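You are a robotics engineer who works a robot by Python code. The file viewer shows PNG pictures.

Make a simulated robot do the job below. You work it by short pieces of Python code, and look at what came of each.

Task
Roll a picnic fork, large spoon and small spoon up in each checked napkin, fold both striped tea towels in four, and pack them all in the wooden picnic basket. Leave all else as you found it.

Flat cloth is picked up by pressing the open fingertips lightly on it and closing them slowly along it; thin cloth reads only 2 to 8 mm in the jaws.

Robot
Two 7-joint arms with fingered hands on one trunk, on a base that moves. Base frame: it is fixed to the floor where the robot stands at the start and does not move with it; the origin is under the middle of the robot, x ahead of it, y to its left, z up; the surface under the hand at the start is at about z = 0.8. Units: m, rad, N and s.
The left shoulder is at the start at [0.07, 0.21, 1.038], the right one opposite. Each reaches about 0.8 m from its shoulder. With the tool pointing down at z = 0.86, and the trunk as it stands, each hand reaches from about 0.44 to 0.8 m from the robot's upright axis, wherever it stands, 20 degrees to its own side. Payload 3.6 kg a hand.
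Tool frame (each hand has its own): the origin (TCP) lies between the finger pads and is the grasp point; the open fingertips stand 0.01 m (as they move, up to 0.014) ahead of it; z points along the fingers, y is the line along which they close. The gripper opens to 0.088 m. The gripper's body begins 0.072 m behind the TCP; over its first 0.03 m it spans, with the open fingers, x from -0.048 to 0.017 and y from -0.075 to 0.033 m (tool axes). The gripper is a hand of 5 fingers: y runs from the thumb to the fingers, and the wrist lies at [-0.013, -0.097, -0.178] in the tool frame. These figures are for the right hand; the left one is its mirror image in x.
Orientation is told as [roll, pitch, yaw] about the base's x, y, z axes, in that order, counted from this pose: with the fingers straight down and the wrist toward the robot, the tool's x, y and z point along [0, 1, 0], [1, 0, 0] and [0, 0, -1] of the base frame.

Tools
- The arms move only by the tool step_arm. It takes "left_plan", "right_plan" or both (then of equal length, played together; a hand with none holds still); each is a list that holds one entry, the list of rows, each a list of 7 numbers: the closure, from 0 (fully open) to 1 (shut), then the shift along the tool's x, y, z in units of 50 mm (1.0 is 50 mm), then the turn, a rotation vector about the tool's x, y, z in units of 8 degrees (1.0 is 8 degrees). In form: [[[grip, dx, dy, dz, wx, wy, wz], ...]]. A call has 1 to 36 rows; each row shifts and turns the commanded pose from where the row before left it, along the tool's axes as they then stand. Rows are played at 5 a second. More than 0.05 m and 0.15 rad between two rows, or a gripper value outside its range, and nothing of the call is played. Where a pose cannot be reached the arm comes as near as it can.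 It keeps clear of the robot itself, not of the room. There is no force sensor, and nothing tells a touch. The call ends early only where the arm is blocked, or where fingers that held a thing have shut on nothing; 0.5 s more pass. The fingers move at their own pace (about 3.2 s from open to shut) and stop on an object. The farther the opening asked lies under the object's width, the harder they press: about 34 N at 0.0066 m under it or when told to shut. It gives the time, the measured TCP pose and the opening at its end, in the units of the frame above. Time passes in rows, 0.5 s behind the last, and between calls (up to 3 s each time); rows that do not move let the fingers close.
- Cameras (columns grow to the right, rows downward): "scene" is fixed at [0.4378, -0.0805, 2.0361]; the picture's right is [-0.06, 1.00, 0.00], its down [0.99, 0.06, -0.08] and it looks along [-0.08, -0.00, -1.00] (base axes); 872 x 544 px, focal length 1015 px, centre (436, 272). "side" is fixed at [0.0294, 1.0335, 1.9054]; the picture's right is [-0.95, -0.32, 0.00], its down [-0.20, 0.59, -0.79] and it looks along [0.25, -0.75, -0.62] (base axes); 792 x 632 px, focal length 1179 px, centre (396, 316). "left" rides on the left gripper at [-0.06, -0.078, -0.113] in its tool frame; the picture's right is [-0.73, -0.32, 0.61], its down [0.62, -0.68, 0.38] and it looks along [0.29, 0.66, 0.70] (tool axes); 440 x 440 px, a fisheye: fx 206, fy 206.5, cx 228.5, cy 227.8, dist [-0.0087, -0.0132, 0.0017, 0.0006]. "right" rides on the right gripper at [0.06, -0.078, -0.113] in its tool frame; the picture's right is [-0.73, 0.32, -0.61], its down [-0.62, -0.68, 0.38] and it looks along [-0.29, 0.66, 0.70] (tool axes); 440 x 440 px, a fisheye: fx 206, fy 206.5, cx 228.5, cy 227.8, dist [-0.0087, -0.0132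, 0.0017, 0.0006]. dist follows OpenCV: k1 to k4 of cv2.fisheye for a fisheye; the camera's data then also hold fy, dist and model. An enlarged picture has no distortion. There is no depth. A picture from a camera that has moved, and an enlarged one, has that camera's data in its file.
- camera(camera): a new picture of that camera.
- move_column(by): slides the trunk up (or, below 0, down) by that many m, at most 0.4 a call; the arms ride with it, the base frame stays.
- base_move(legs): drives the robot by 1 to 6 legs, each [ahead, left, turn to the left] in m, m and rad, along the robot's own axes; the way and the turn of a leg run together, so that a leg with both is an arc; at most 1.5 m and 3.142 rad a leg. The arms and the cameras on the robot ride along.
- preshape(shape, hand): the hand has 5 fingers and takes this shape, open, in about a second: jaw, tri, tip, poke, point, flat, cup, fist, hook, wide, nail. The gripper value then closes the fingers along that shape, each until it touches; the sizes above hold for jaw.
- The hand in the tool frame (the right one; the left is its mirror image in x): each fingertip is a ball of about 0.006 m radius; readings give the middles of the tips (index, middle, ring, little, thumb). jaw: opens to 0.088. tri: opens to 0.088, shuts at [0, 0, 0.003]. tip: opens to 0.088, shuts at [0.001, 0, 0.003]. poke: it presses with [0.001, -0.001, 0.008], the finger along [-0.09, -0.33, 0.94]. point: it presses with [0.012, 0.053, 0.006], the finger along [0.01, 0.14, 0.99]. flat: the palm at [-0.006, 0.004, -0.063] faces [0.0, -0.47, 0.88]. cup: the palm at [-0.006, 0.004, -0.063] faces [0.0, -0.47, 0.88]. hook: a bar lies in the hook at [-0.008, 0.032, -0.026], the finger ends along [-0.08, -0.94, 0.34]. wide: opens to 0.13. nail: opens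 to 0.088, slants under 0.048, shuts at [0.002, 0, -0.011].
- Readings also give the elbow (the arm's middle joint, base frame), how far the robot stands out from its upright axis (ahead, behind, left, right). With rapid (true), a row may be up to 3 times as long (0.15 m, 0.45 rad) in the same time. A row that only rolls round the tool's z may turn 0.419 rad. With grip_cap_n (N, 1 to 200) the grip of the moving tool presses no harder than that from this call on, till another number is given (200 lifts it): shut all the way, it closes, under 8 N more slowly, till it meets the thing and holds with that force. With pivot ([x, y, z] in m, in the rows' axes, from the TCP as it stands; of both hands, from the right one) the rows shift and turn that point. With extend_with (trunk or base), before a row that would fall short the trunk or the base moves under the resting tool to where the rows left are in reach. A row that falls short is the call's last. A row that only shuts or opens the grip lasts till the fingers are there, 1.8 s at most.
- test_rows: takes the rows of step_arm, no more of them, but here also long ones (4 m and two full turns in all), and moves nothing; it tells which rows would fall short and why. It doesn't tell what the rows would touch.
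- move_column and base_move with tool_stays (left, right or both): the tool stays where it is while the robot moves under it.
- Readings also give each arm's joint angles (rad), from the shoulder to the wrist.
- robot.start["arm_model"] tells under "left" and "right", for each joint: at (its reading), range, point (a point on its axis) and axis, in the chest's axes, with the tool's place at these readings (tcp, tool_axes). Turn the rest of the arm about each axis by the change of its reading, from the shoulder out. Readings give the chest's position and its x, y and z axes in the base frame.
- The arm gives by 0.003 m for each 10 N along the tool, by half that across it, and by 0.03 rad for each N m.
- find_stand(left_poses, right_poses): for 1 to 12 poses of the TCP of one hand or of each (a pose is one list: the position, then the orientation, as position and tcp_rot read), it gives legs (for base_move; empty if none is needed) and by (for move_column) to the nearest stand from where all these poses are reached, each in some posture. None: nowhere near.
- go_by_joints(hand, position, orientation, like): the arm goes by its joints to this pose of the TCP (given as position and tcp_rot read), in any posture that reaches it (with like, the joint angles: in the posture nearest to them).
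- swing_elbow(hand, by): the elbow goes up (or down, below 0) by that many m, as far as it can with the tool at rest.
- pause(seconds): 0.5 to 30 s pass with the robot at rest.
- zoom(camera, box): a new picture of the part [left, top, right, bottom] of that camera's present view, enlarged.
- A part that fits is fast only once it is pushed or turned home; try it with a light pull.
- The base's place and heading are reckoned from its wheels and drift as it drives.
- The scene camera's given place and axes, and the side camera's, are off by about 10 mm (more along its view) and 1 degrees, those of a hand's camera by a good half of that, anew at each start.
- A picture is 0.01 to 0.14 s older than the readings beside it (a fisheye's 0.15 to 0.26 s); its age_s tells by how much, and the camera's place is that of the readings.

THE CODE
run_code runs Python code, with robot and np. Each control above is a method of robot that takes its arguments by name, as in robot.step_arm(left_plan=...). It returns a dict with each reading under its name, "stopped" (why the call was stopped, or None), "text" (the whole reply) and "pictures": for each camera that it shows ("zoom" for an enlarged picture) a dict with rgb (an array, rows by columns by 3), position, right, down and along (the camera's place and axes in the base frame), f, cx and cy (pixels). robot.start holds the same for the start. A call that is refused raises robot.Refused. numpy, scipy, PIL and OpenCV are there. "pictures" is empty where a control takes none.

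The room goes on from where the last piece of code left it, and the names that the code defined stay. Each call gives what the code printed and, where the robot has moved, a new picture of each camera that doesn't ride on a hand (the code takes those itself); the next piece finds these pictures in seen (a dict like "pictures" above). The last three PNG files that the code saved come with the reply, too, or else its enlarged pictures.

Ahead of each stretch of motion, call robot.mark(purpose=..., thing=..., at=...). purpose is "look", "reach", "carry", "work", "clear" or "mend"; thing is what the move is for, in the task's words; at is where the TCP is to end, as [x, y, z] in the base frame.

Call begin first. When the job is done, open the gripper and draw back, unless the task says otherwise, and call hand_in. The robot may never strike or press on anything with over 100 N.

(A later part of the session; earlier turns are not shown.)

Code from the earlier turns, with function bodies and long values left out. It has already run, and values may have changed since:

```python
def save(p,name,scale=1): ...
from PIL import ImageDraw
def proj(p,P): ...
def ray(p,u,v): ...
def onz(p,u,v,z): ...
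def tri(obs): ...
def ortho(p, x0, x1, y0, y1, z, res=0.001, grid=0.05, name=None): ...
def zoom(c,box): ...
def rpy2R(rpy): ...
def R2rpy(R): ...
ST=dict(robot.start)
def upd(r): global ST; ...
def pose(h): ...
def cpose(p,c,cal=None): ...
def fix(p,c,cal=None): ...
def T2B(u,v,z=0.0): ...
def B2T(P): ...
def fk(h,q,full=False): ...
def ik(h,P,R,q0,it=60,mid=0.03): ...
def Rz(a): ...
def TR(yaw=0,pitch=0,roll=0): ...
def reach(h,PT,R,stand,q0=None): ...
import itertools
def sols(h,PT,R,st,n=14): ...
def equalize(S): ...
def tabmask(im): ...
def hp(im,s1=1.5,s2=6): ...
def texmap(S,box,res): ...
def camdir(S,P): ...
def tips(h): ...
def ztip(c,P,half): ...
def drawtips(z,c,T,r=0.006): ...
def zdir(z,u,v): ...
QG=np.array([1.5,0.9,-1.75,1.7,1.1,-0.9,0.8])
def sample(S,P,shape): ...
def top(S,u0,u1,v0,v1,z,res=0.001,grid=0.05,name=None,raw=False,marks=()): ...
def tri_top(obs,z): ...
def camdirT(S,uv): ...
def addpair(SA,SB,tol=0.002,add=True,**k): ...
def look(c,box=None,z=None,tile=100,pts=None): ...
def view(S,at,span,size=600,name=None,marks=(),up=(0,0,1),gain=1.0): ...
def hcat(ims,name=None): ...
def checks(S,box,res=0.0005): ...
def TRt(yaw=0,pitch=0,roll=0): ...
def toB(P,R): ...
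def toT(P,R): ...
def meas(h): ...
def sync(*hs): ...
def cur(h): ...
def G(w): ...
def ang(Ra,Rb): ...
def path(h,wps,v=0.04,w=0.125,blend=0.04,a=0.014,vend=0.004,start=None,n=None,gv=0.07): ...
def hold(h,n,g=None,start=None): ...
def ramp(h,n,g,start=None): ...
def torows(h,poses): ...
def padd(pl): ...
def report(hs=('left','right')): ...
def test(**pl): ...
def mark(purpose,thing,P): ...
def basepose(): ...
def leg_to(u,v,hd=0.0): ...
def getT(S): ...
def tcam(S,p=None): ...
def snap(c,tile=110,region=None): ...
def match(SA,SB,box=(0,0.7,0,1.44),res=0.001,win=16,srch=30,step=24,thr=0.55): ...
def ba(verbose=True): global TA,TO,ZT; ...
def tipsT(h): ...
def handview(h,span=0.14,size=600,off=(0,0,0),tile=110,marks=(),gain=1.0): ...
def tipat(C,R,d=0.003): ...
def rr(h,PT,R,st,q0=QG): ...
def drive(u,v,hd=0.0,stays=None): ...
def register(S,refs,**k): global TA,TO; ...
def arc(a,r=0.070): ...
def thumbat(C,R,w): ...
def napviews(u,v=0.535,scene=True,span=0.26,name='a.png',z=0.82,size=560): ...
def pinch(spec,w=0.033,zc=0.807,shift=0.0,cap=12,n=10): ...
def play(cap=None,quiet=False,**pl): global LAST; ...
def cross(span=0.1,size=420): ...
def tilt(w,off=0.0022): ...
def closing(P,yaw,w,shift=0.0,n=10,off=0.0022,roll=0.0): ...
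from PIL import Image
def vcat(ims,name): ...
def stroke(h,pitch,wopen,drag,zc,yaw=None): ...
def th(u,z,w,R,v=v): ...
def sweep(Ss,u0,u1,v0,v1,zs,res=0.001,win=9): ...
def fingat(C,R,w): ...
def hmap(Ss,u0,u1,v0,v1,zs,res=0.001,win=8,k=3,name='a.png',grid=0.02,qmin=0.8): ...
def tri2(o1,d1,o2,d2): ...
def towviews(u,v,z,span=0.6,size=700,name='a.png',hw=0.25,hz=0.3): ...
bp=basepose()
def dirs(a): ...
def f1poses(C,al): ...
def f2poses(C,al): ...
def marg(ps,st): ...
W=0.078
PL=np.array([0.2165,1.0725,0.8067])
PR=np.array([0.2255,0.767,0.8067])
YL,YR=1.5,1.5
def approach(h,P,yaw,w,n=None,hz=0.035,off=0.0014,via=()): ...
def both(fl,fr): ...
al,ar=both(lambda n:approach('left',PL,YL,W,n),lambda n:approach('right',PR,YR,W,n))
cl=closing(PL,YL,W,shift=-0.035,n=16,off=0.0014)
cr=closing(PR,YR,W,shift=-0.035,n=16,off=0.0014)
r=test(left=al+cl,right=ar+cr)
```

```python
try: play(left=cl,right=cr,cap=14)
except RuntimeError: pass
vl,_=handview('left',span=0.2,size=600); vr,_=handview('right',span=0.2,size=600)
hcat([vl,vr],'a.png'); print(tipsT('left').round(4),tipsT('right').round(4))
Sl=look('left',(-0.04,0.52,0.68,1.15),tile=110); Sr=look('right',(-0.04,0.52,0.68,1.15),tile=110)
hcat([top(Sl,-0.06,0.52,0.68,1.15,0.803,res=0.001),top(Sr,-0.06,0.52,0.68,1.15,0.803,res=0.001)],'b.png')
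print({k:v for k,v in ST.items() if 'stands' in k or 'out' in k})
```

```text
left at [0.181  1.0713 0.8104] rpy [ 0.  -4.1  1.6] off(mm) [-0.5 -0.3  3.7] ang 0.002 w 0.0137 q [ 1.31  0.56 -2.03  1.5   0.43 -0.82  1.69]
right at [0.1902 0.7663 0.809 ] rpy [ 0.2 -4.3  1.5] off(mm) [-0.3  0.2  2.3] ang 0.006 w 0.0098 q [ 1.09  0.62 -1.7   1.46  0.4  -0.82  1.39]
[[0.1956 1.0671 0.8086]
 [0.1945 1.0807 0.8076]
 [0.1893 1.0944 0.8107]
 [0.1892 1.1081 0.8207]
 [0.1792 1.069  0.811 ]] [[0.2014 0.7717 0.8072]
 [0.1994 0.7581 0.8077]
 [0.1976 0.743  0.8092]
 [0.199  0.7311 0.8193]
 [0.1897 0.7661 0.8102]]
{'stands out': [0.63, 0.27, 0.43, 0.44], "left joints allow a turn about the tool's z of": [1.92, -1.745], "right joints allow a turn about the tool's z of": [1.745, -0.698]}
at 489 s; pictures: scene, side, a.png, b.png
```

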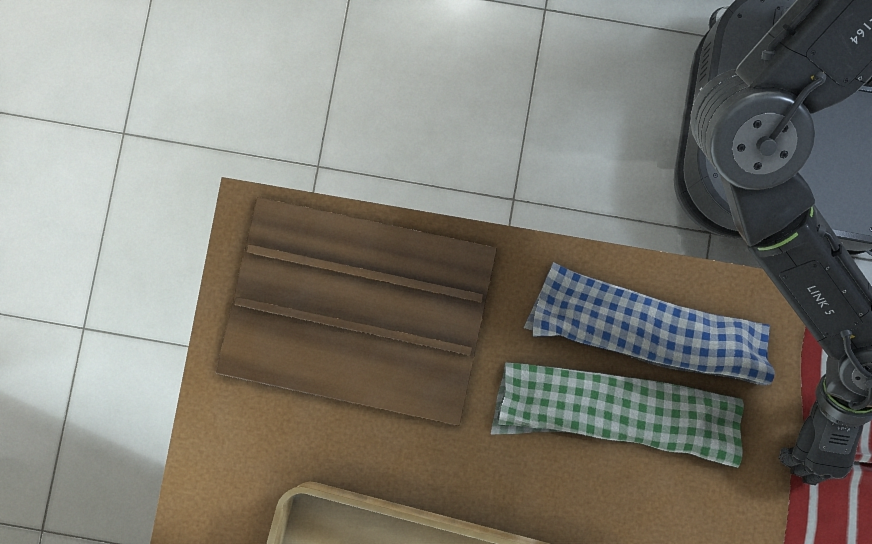

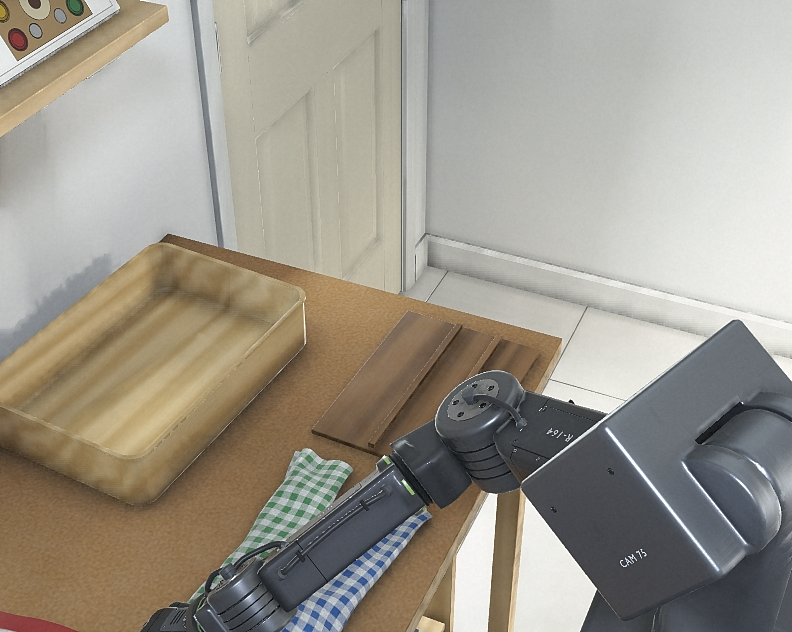

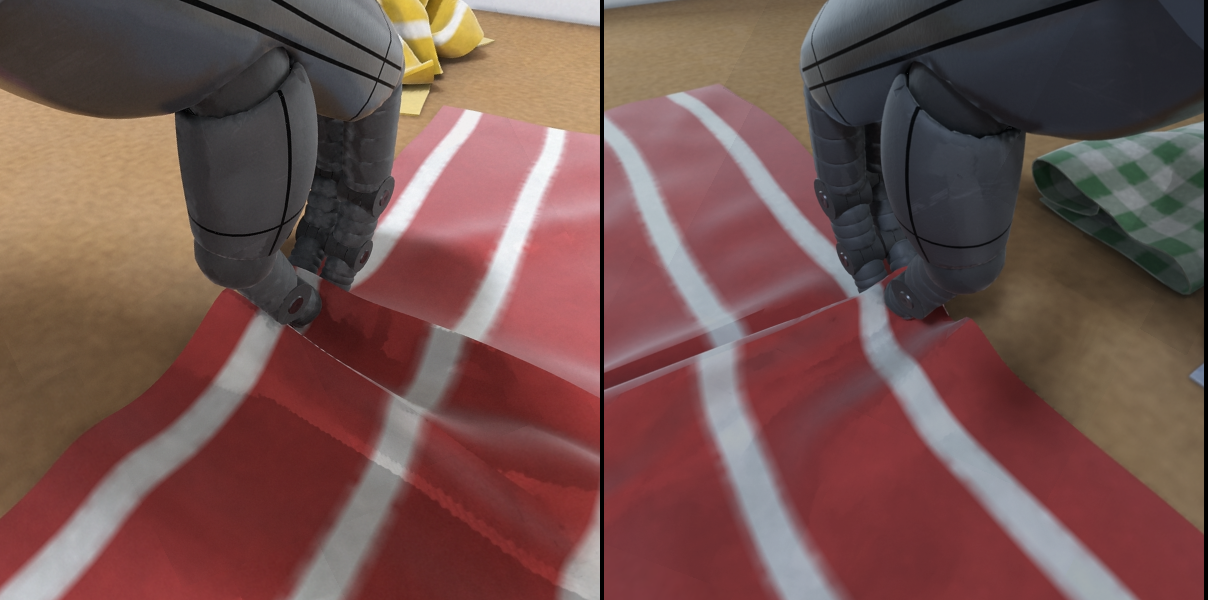

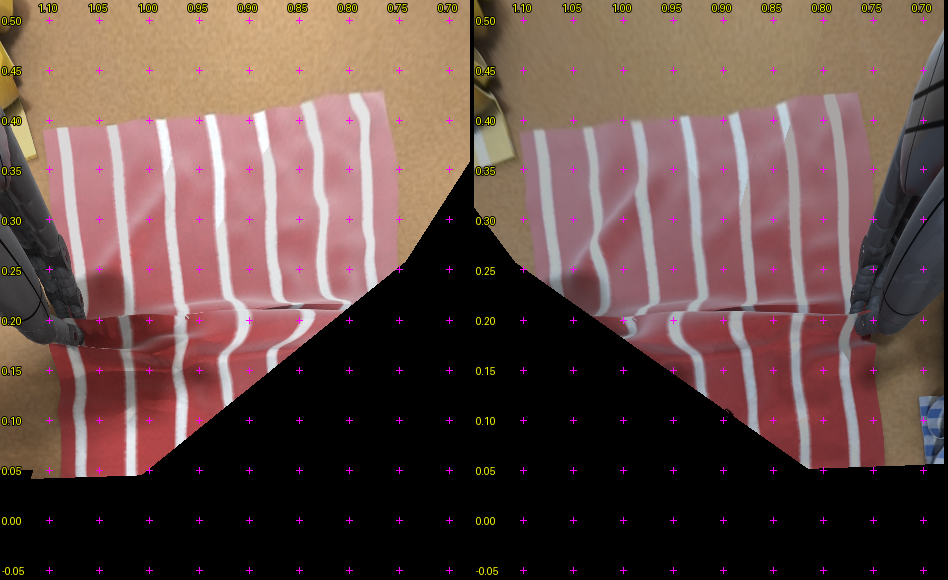

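```python
PLc=meas('left')[0]; PRc=meas('right')[0]
def xview(cam,P,span,size=600):
    pts=P+span*0.55*np.array(list(itertools.product(np.linspace(-1,1,5),repeat=3)))*[1,1,0.4]
    S=look(cam,pts=pts,tile=70); return view(S,P,span,size)
ims=[xview('left',PLc+[0,0,0.005],0.1),xview('right',PLc+[-0.01,0,0.005],0.16),xview('right',PRc+[0,0,0.005],0.1),xview('left',PRc+[0.01,0,0.005],0.16)]
hcat(ims[:2],'a.png'); hcat(ims[2:],'b.png')
```

```text
at 489 s; pictures: a.png, b.png
```

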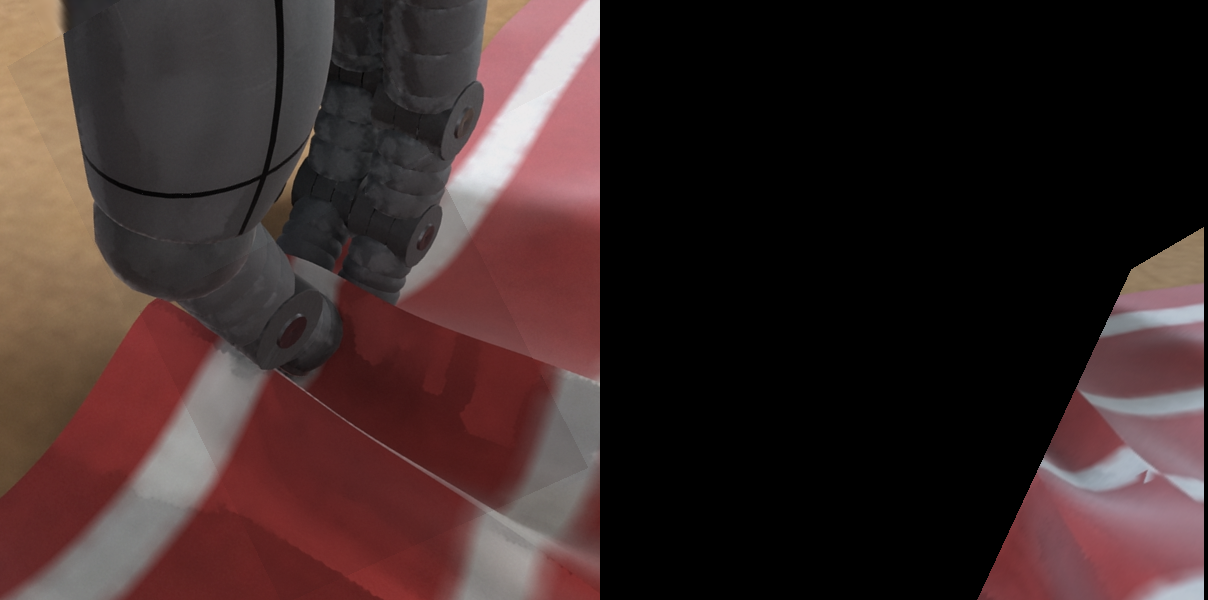

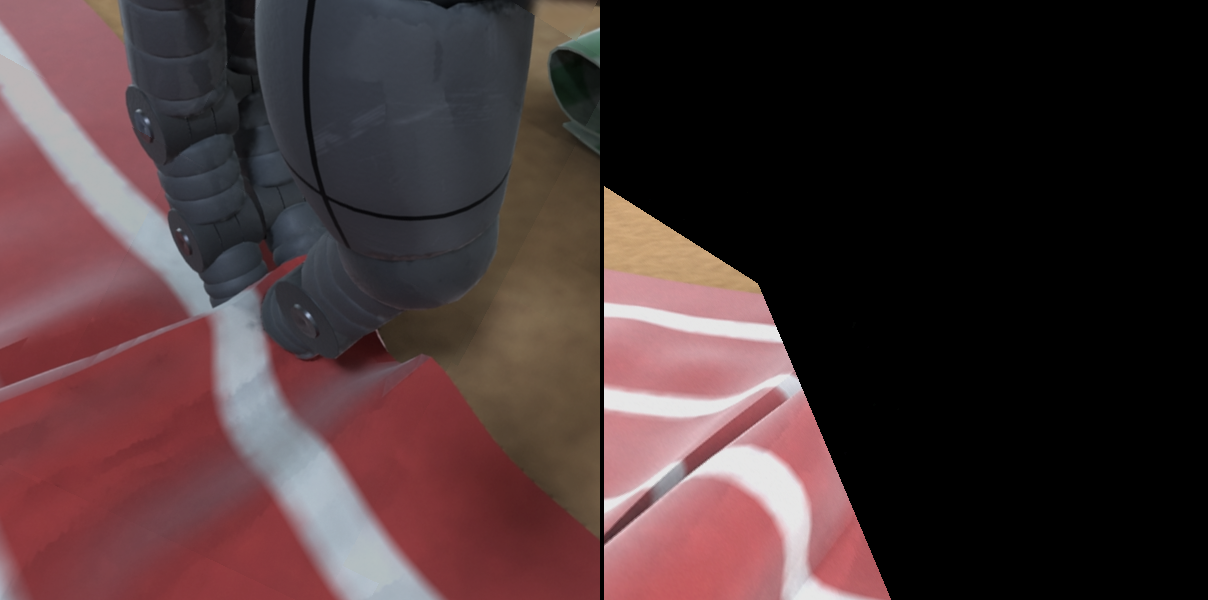

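```python
mark('mend','red striped tea towel',(0.18,1.0715,0.812))
P0=cur('left')[0]
pl_=[(P0+[0,0,0.005],TRt(1.5,-3),G(0.014))]
pl_+=path('left',[((0.183,1.0715,0.838),TRt(1.5,-1),G(0.022),0.012),((0.179,1.0715,0.842),TRt(1.5,-1),G(0.056),0.012)],start=pl_[-1],blend=0.01)
try: play(left=pl_)
except RuntimeError: pass
v1,Sl=handview('left',span=0.16,size=700,off=(0,0,-0.03))
Sl=look('left',(-0.04,0.52,0.68,1.15),tile=100)
hcat([v1,top(Sl,-0.06,0.52,0.68,1.15,0.803,res=0.00083)],'a.png')
```

```text
left at [0.1772 1.0724 0.8436] rpy [ 0.1 -1.   1.7] off(mm) [-1.8  0.9  1.6] ang 0.004 w 0.0552 q [ 1.41  0.59 -2.05  1.58  0.59 -0.85  1.6 ]
at 492 s; pictures: scene, side, a.png
```

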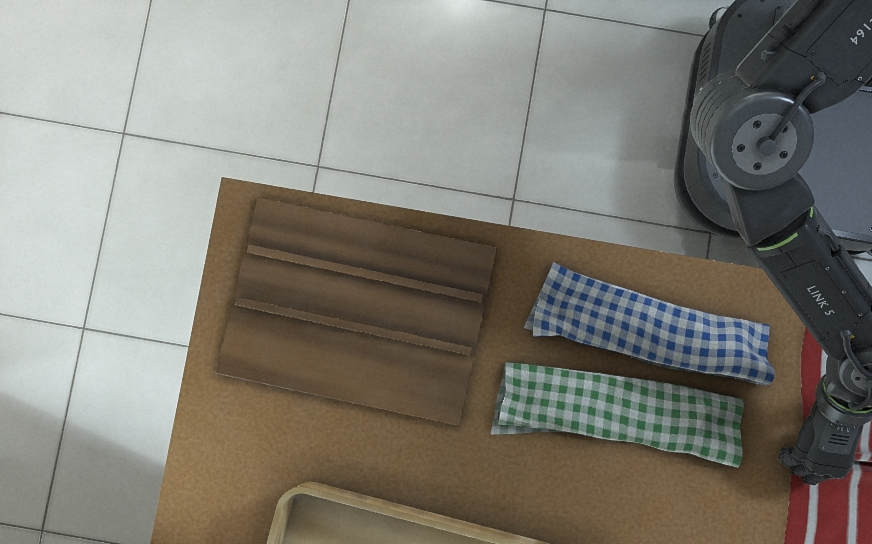

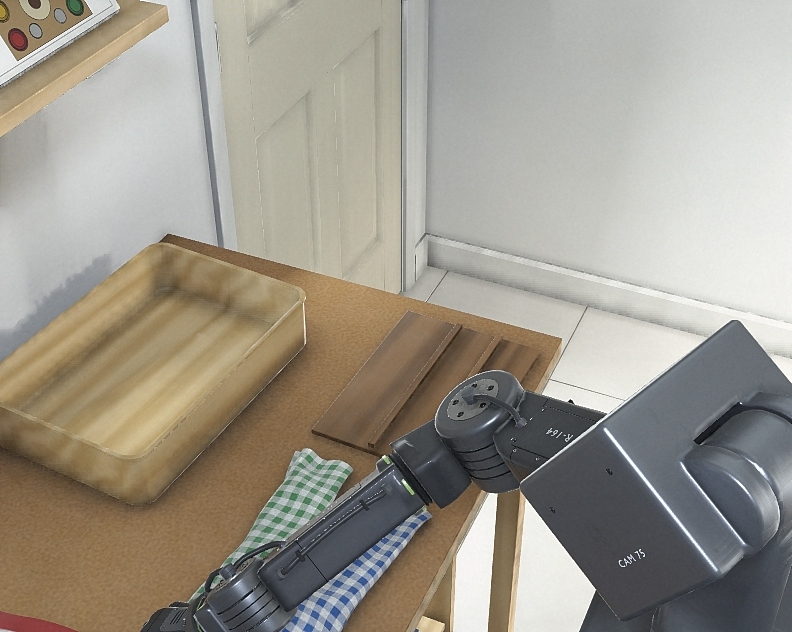

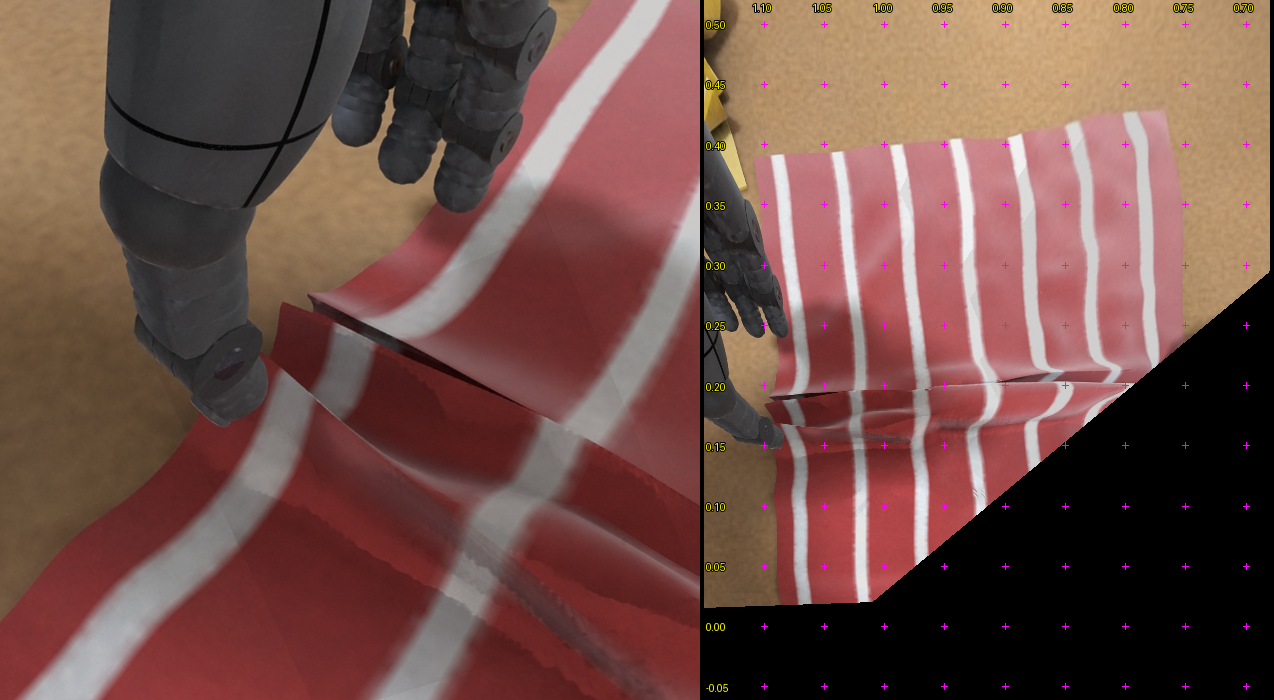

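```python
def sideplane(S,v,u0,u1,z0,z1,res=0.0002,grid=0.01):
    us=u0+np.arange(int((u1-u0)/res))*res; zs=z1-np.arange(int((z1-z0)/res))*res
    Z,U=np.meshgrid(zs,us,indexing='ij'); im=sample(S,np.stack([U.ravel(),np.full(U.size,v),Z.ravel()],-1),U.shape)
    I=Image.fromarray(im); d=ImageDraw.Draw(I)
    for z in np.arange(np.ceil(z0/grid)*grid,z1,grid):
        d.text((2,(z1-z)/res-5),'%.2f'%z,fill=(255,255,0))
        for u in np.arange(np.ceil(u0/grid)*grid,u1,grid):
            c,r=(u-u0)/res,(z1-z)/res; d.line([c-3,r,c+3,r],fill=(0,255,255)); d.line([c,r-3,c,r+3],fill=(0,255,255))
    for u in np.arange(np.ceil(u0/grid/2)*grid*2,u1,grid*2): d.text(((u-u0)/res-12,2),'%.2f'%u,fill=(255,255,0))
    return I
v1,Sz=handview('left',span=0.2,size=700,off=(0,0,-0.03),tile=75)
vcat([sideplane(Sz,1.0885,0.08,0.28,0.785,0.845),sideplane(Sz,1.0635,0.08,0.28,0.785,0.845),sideplane(Sz,1.014,0.08,0.28,0.785,0.845)],'a.png')
Sn=look('left',(0.02,0.16,0.88,1.1),tile=60)
top(Sn,0.0,0.2,0.86,1.12,0.803,res=0.0003,grid=0.02,name='b.png')
```

```text
at 492 s; pictures: a.png, b.png
```

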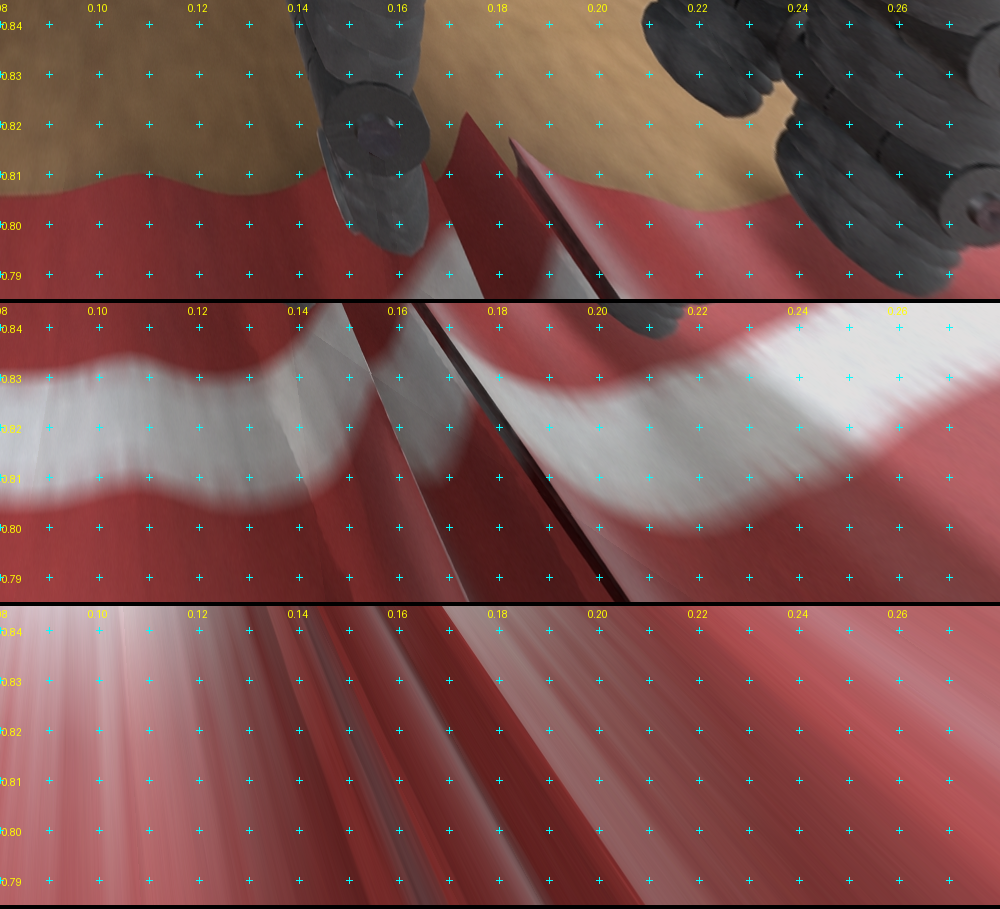

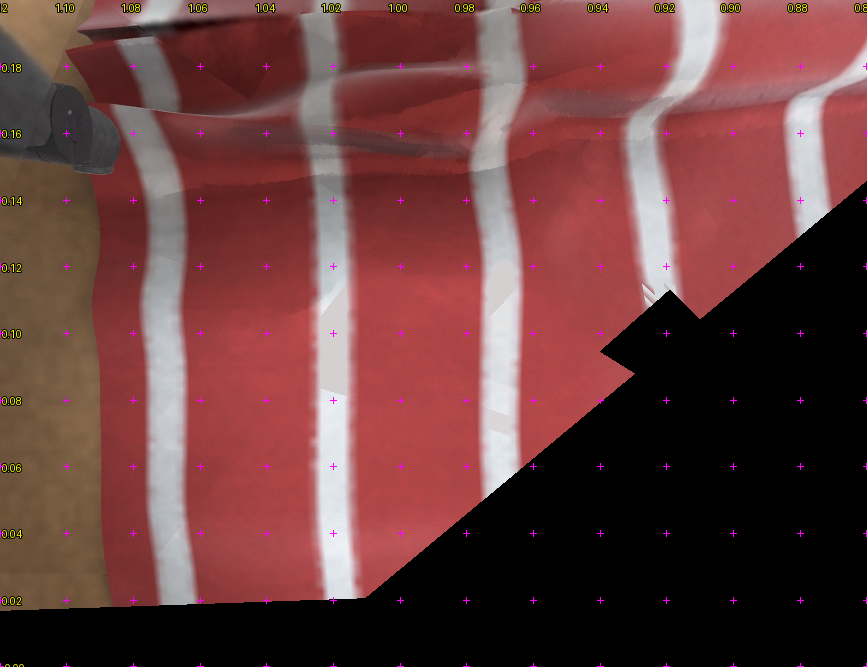

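```python
W=0.062
mark('reach','red striped tea towel',(0.03,0.92,0.86))
P0=cur('right')[0]
s0=[(P0+[0,0,0.005],TRt(1.5,-3),G(0.014))]
fr=lambda n: s0+path('right',[((0.19,0.767,0.845),TRt(3,-1),G(0.03),0.014),((0.035,0.782,0.862),TRt(45,-1),G(W))],start=s0[-1],blend=0.02,n=None if n is None else n-1)
fl=lambda n: path('left',[((0.15,1.068,0.862),TRt(-6,-1),G(0.058),0.02),((0.035,1.05,0.862),TRt(-45,-1),G(W))],blend=0.02,n=n)
pl_,pr=both(fl,fr)
r=test(left=pl_,right=pr)
if 'every row' in r['text']:
    try: play(left=pl_,right=pr)
    except RuntimeError: pass
Sl=look('left',(-0.04,0.2,0.9,1.13),tile=80); Sr=look('right',(-0.04,0.2,0.7,0.93),tile=80)
hcat([top(Sl,-0.05,0.2,0.93,1.13,0.803,res=0.0004,grid=0.02),top(Sr,-0.05,0.2,0.70,0.90,0.803,res=0.0004,grid=0.02)],'a.png')
```

```text
test n=12: every row is in reach
left fingertips at the last pose, as now bent (base frame): [[0.402, 0.658, 0.861], [0.415, 0.666, 0.861], [0.426, 0.675, 0.864], [0.435, 0.682, 0.874], [0.365, 0.714, 0.861]]
right fingertips at the last pose, as now bent (base frame): [[0.361, 0.43, 0.86], [0.37, 0.419, 0.861], [0.376, 0.406, 0.863], [0.385, 0.397, 0.873], [0.356, 0.42, 0.863]]
left at [0.0333 1.0501 0.864 ] rpy [ -0.2  -1.  -45. ] off(mm) [-1.7  0.1  2. ] ang 0.004 w 0.0613 q [ 1.55  0.86 -2.25  2.05  0.47 -0.48  1.09]
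right at [0.0343 0.7819 0.8627] rpy [-0.2 -1.  44.9] off(mm) [-0.7 -0.1  0.7] ang 0.004 w 0.0636 q [ 1.3   0.98 -1.95  2.06  0.62 -0.57  0.77]
at 495 s; pictures: scene, side, a.png
```

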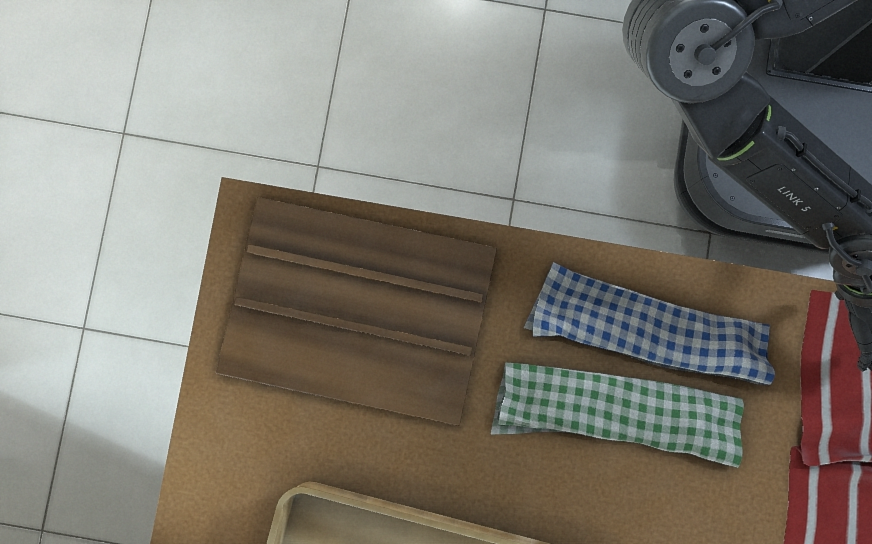

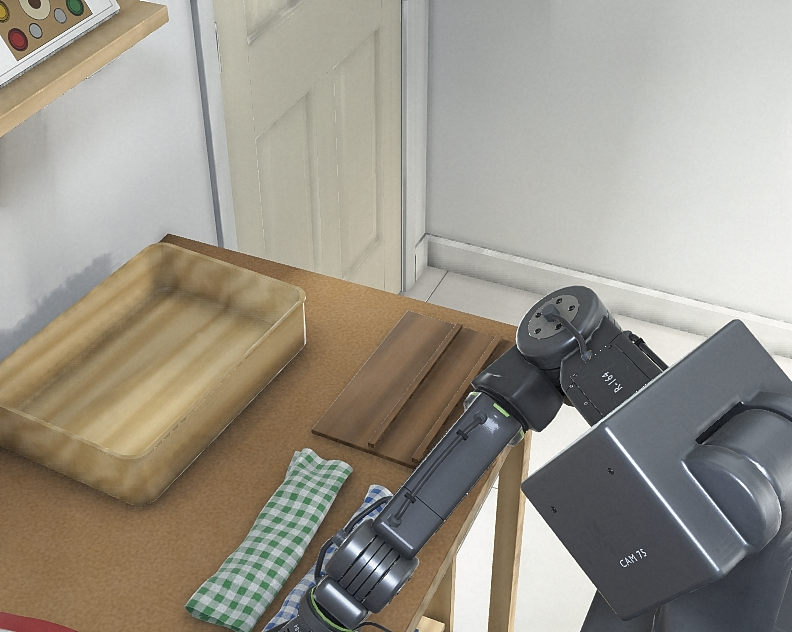

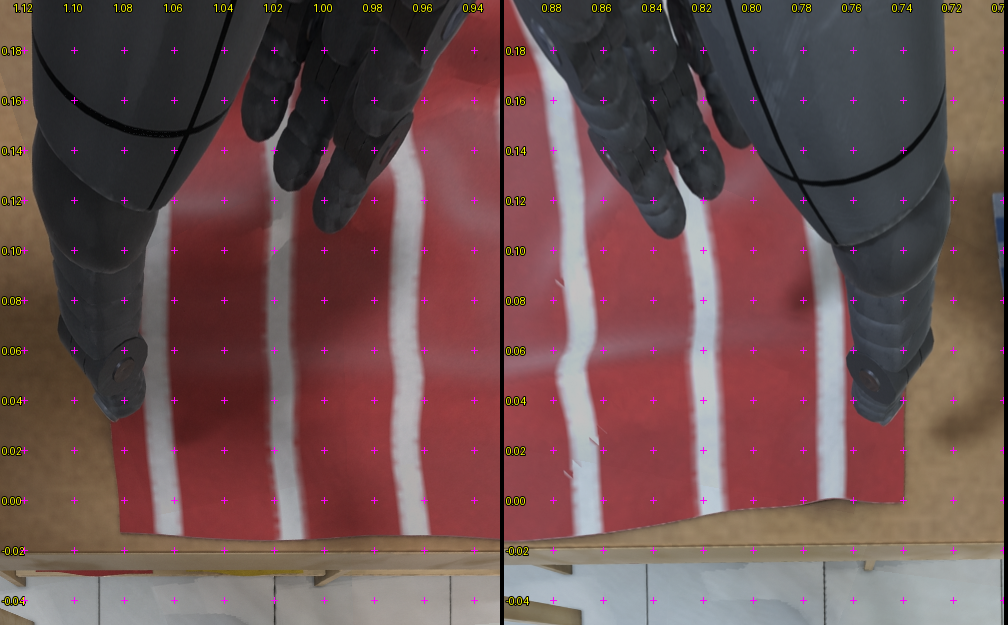

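```python
W=0.058
def tcp_from_thumb(T,yaw,w,z=0.807): return np.array([T[0],T[1],z])+dirs(yaw)[0]*(w/2+0.006)
PL=tcp_from_thumb((0.001,1.069),-45,W); PR=tcp_from_thumb((0.012,0.752),45,W)
al,ar=both(lambda n:approach('left',PL,-45,W,n,hz=0.025,off=0.0017),lambda n:approach('right',PR,45,W,n,hz=0.025,off=0.0017))
cl=closing(PL,-45,W,shift=0.025,n=13,off=0.0017); cr=closing(PR,45,W,shift=0.025,n=13,off=0.0017)
r=test(left=al+cl,right=ar+cr)
if 'every row' in r['text']:
    mark('reach','red striped tea towel',(0.05,0.91,0.807))
    try: play(left=al+cl,right=ar+cr,cap=14)
    except RuntimeError: pass
    vl,_=handview('left',span=0.14,size=600); vr,_=handview('right',span=0.14,size=600)
    hcat([vl,vr],'a.png'); print(tipsT('left').round(4),tipsT('right').round(4))
```

```text
test n=20: every row is in reach
left fingertips at the last pose, as now bent (base frame): [[0.409, 0.63, 0.809], [0.422, 0.639, 0.809], [0.432, 0.648, 0.812], [0.44, 0.657, 0.823], [0.368, 0.692, 0.802]]
right fingertips at the last pose, as now bent (base frame): [[0.403, 0.457, 0.807], [0.412, 0.446, 0.808], [0.42, 0.435, 0.811], [0.429, 0.425, 0.823], [0.349, 0.407, 0.801]]
left at [0.0412 1.027  0.809 ] rpy [  0.   -5.1 -45.1] off(mm) [-2.2  0.4  2. ] ang 0.004 w 0.005 q [ 1.25  0.8  -2.06  1.89  0.22 -0.46  1.18]
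right at [0.0539 0.7944 0.8102] rpy [-0.3 -5.  45. ] off(mm) [-0.5  0.   3.2] ang 0.005 w 0.0006 q [ 1.1   0.89 -1.85  1.86  0.44 -0.44  0.83]
[[0.0432 1.0177 0.8076]
 [0.0526 1.0281 0.8078]
 [0.061  1.0397 0.8096]
 [0.0695 1.0483 0.8198]
 [0.0427 1.0251 0.8116]] [[0.0534 0.8024 0.8069]
 [0.0654 0.7901 0.8077]
 [0.0696 0.7763 0.8102]
 [0.0787 0.7689 0.8203]
 [0.0472 0.7897 0.8079]]
at 500 s; pictures: scene, side, a.png
```

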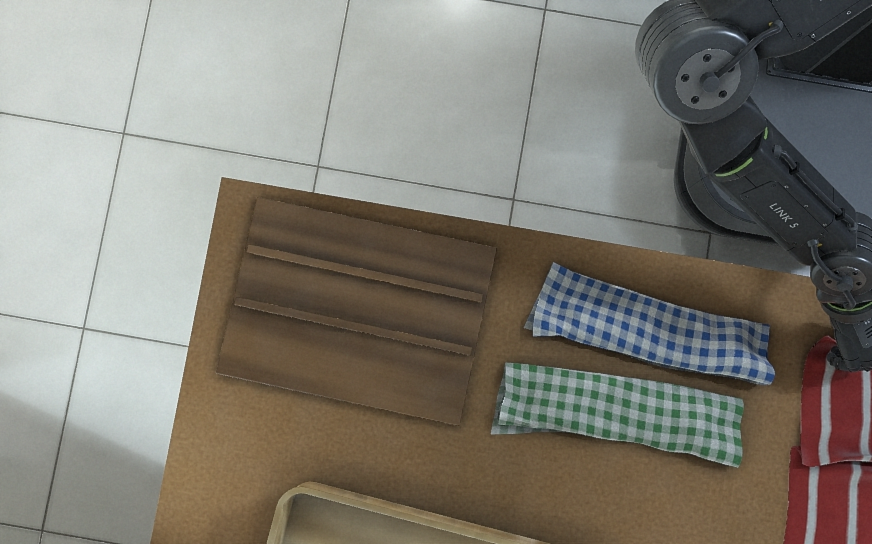

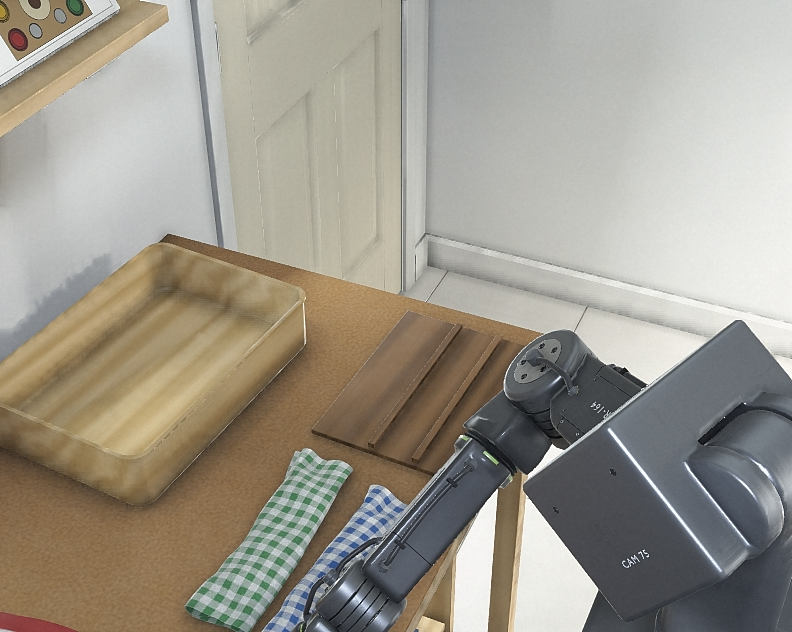

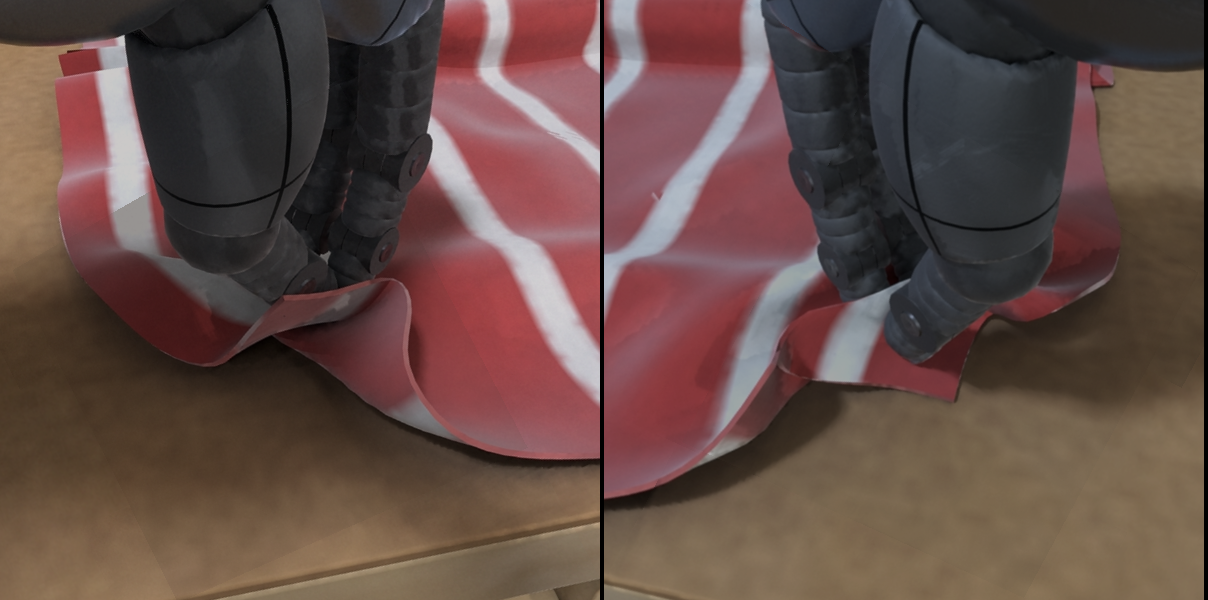

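```python
bp=basepose()
for cz in (1.2375,1.30):
  st=(bp[0],bp[1],bp[2],cz); print('chest',cz)
  for u,z in ((0.06,1.26),(0.09,1.26),(0.18,1.14),(0.30,1.0),(0.18,0.9),(0.09,0.82)):
    print(u,z,[(p,float(rr('left',np.array([u,1.03,z]),TRt(-40,p),st)),float(rr('right',np.array([u,0.795,z]),TRt(40,p),st))) for p in (10,0,-15,-30,-45)])
print(ST['chest'] if 'chest' in ST else [k for k in ST])
Image.new('RGB',(8,8)).save('a.png')
```

```text
chest 1.2375
0.06 1.26 [(10, 0.18, 0.16), (0, 0.26, 0.24), (-15, 0.4, 0.38), (-30, 0.23, 0.23), (-45, 0.11, 0.11)]
0.09 1.26 [(10, 0.18, 0.17), (0, 0.27, 0.25), (-15, 0.41, 0.4), (-30, 0.34, 0.33), (-45, 0.22, 0.22)]
0.18 1.14 [(10, 0.29, 0.28), (0, 0.4, 0.39), (-15, 0.62, 0.62), (-30, 0.61, 0.6), (-45, 0.55, 0.55)]
0.3 1.0 [(10, 0.16, 0.33), (0, 0.52, 0.52), (-15, 0.82, 0.81), (-30, 0.45, 1.05), (-45, 1.02, 1.0)]
0.18 0.9 [(10, 0.54, 0.55), (0, 0.72, 0.74), (-15, 0.92, 0.91), (-30, 0.91, 0.9), (-45, 0.98, 0.98)]
0.09 0.82 [(10, 0.62, 0.64), (0, 0.79, 0.78), (-15, 0.76, 0.74), (-30, 0.8, 0.8), (-45, 0.86, 0.89)]
chest 1.3
0.06 1.26 [(10, 0.25, 0.23), (0, 0.32, 0.3), (-15, 0.29, 0.28), (-30, 0.15, 0.15), (-45, 0.07, 0.07)]
0.09 1.26 [(10, 0.25, 0.24), (0, 0.33, 0.32), (-15, 0.41, 0.39), (-30, 0.27, 0.26), (-45, 0.18, 0.18)]
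0.18 1.14 [(10, 0.35, 0.34), (0, 0.47, 0.47), (-15, 0.72, 0.71), (-30, 0.63, 0.62), (-45, 0.6, 0.6)]
0.3 1.0 [(10, -0.013, -0.003), (0, 0.6, 0.6), (-15, 0.83, 0.89), (-30, 0.56, 0.56), (-45, 0.92, 0.96)]
0.18 0.9 [(10, 0.64, 0.65), (0, 0.84, 0.85), (-15, 0.87, 0.84), (-30, 1.1, 1.09), (-45, 0.92, 0.98)]
0.09 0.82 [(10, 0.73, 0.76), (0, 0.88, 0.88), (-15, 0.97, 0.96), (-30, 1.04, 1.04), (-45, 0.68, 0.72)]
['stopped', 'text', 'time_s', 'left_position', 'left_tcp_rot', 'left_width', 'left_shape', 'left_fingertips', 'left_joint angles', 'left_elbow', 'right_position', 'right_tcp_rot', 'right_width', 'right_shape', 'right_fingertips', 'right_joint angles', 'right_elbow', 'trunk travel left (down, up)', 'robot x, y, heading', 'stands out', 'chest position', 'chest axes', 'pictures', 'arm_model', "left joints allow a turn about the tool's z of", 'stopped in row 6 (left hand)', "right joints allow a turn about the tool's z of", 'stopped in row 7 (right hand)', 'cut short', 'stopped in row 8 (right hand)']
at 500 s; pictures: a.png
```

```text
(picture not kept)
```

```python
mark('work','red striped tea towel',(0.07,0.912,1.26))
fl=lambda n: path('left',[((0.055,1.029,0.83),TRt(-44,-5),1.0,0.01),((0.075,1.030,0.90),TRt(-42,-6),1.0,0.025)],n=n,vend=0.012)
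fr=lambda n: path('right',[((0.062,0.794,0.83),TRt(44,-5),1.0,0.01),((0.078,0.794,0.90),TRt(42,-6),1.0,0.025)],n=n,vend=0.012)
pl_,pr=both(fl,fr)
try: play(left=pl_,right=pr,cap=14)
except RuntimeError: pass
a,b=napviews(0.10,0.912,scene=False,span=0.42,z=0.86,size=650)
```

```text
STOPPED/SHORT:  (of 7 rows)
left at [0.0652 1.0302 0.8731] rpy [  0.   -5.7 -43. ] off(mm) [0. 0. 0.] ang 0.000 w 0.0 q [ 1.49  0.83 -2.15  1.99  0.41 -0.48  1.15]
right at [0.0709 0.7936 0.873 ] rpy [-0.2 -5.5 43. ] off(mm) [0. 0. 0.] ang 0.000 w 0.0 q [ 1.3   0.94 -1.9   1.98  0.6  -0.52  0.82]
at 502 s; pictures: scene, side, a.png
```

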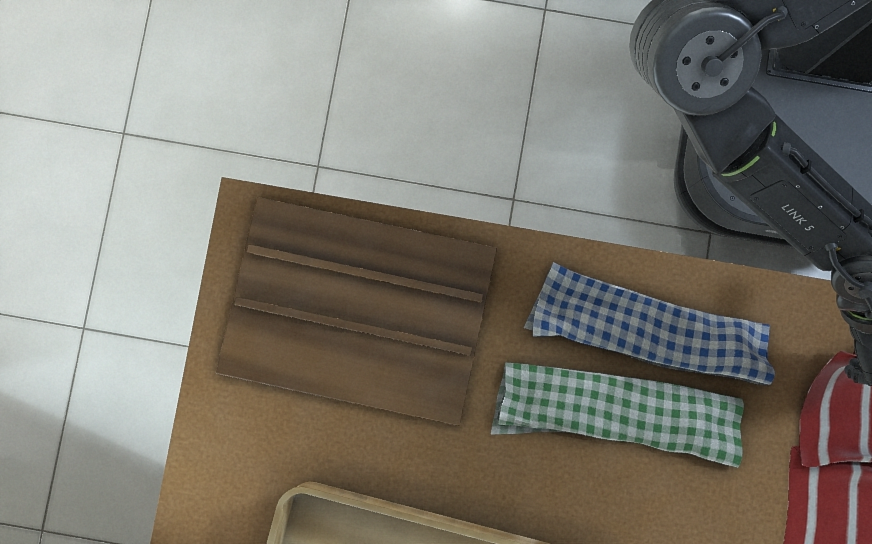

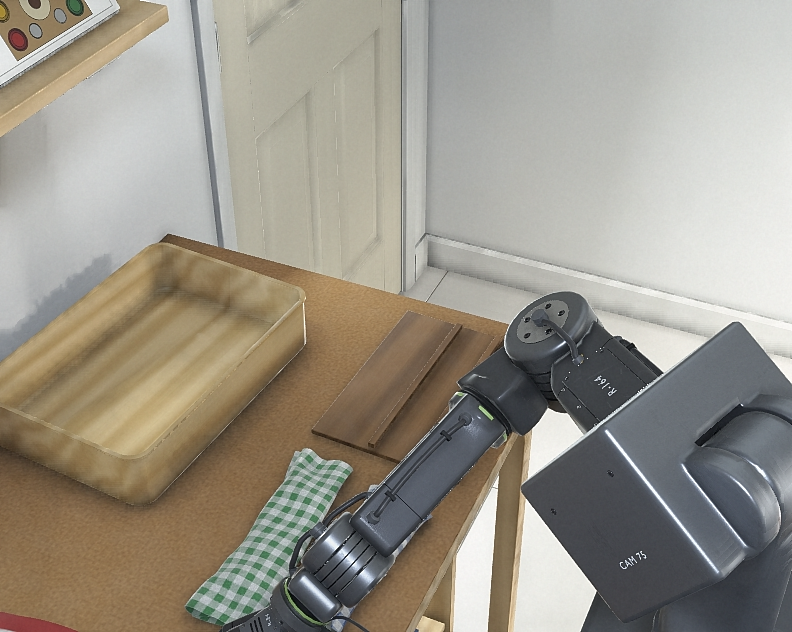

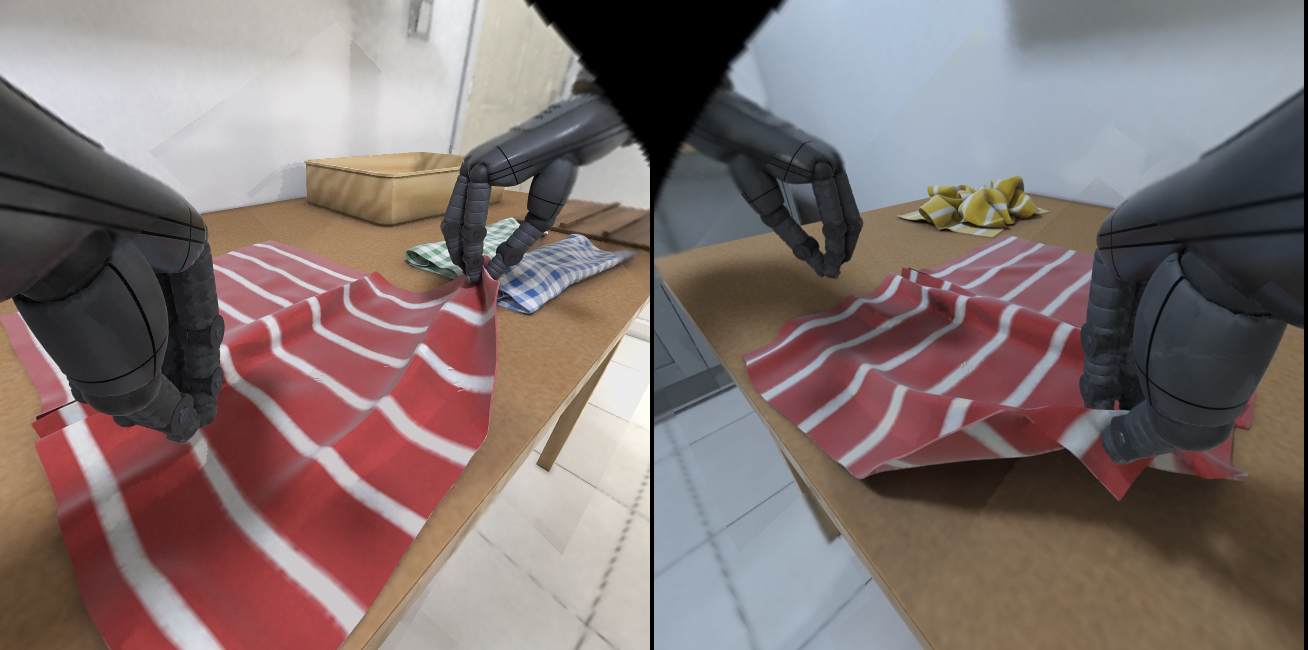

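```python
Sl=look('left',(-0.05,0.2,0.85,1.13),tile=80); Sr=look('right',(-0.05,0.2,0.85,1.13),tile=70)
hcat([top(Sl,-0.06,0.2,0.88,1.13,0.803,res=0.0004,grid=0.02),top(Sr,-0.06,0.2,0.88,1.13,0.803,res=0.0004,grid=0.02)],'a.png')
hcat([view(Sr,(0.03,1.04,0.81),0.2,700),handview('right',span=0.12,size=700)[0]],'b.png')
```

```text
at 502 s; pictures: a.png, b.png
```

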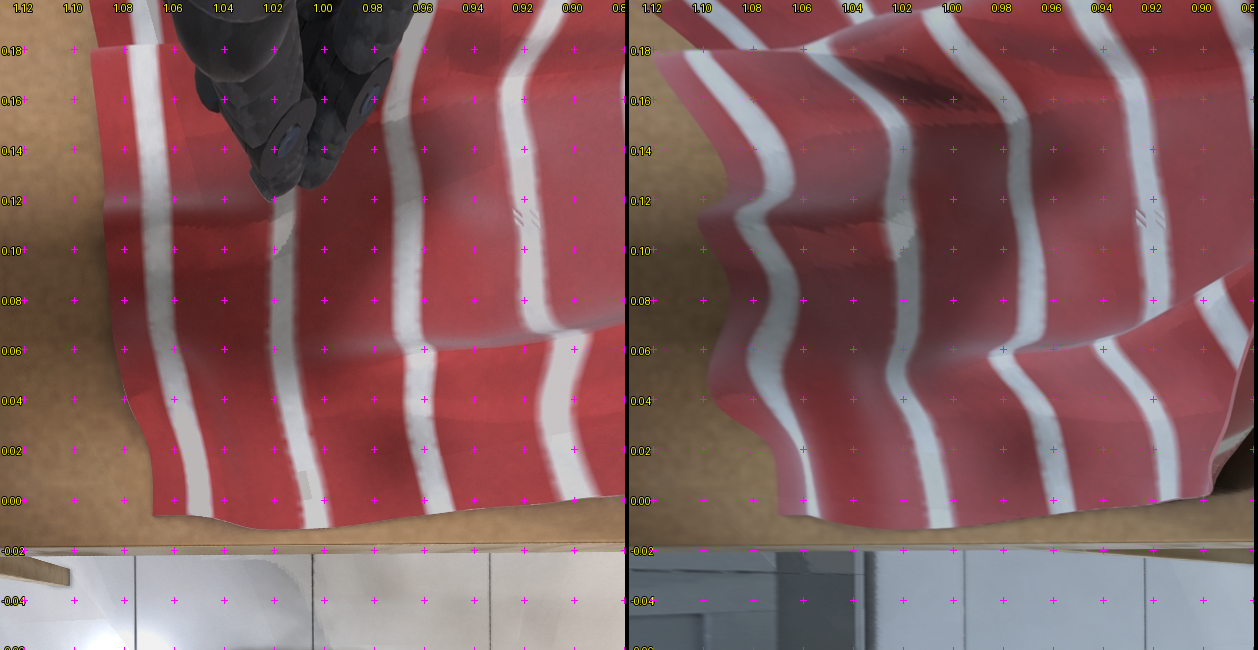

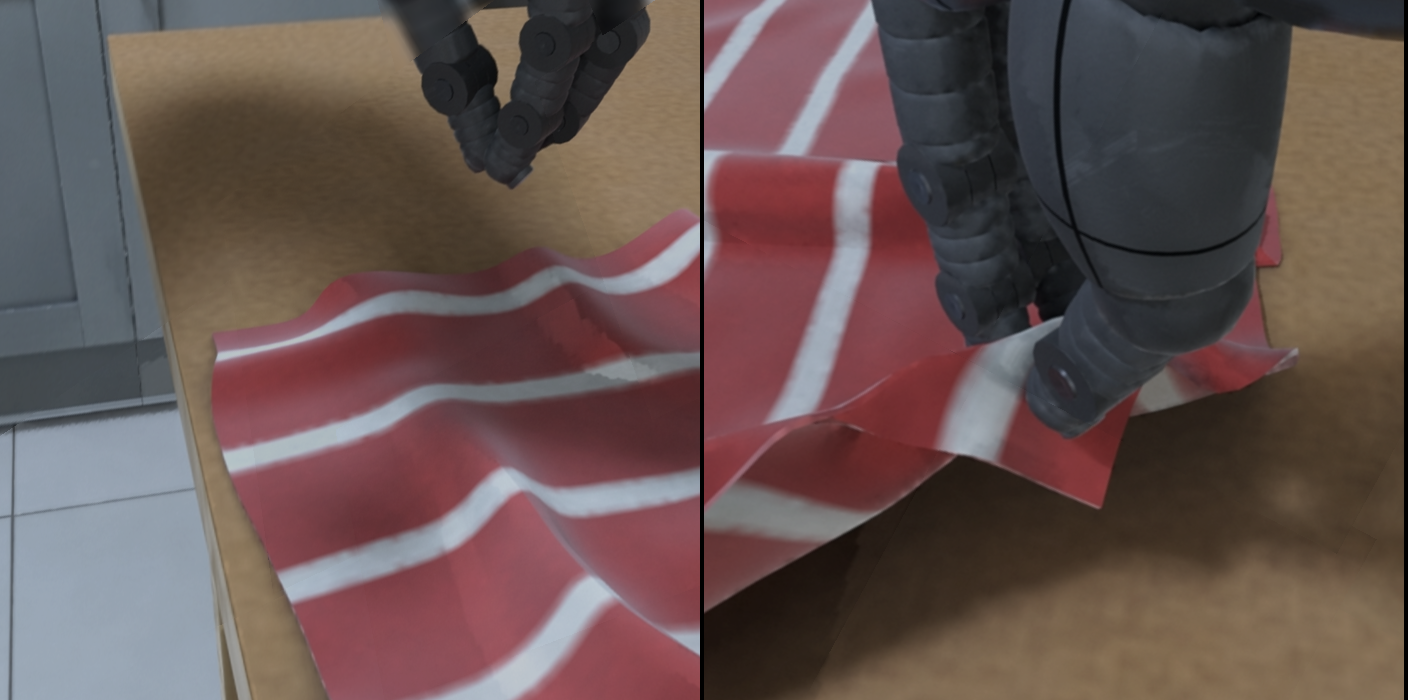

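```python
W=0.044
PL=np.array([0.041,1.056,0.8072])
mark('mend','red striped tea towel',PL)
al=approach('left',PL,-3,W,hz=0.028,off=0.0014)
cl=closing(PL,-3,W,shift=0.012,n=10,off=0.0014)
r=test(left=al+cl)
if 'every row' in r['text']:
    try: play(left=al+cl,cap=14)
    except RuntimeError: pass
    vl,_=handview('left',span=0.14,size=600)
    hcat([vl,xview('right',meas('left')[0],0.14)],'a.png'); print(tipsT('left').round(4))
```

```text
test n=24: every row is in reach
left fingertips at the last pose, as now bent (base frame): [[0.411, 0.683, 0.804], [0.41, 0.698, 0.804], [0.411, 0.712, 0.808], [0.415, 0.724, 0.818], [0.405, 0.689, 0.805]]
left at [0.0526 1.0544 0.8096] rpy [-0.3 -4.2 -2.9] off(mm) [-0.3 -1.   2.4] ang 0.006 w 0.0064 q [ 1.13  0.75 -1.95  1.97  0.14 -1.11  1.75]
[[0.0625 1.0497 0.807 ]
 [0.0605 1.0631 0.8081]
 [0.0581 1.0777 0.809 ]
 [0.0594 1.0889 0.8208]
 [0.0507 1.0535 0.8094]]
at 508 s; pictures: scene, side, a.png
```

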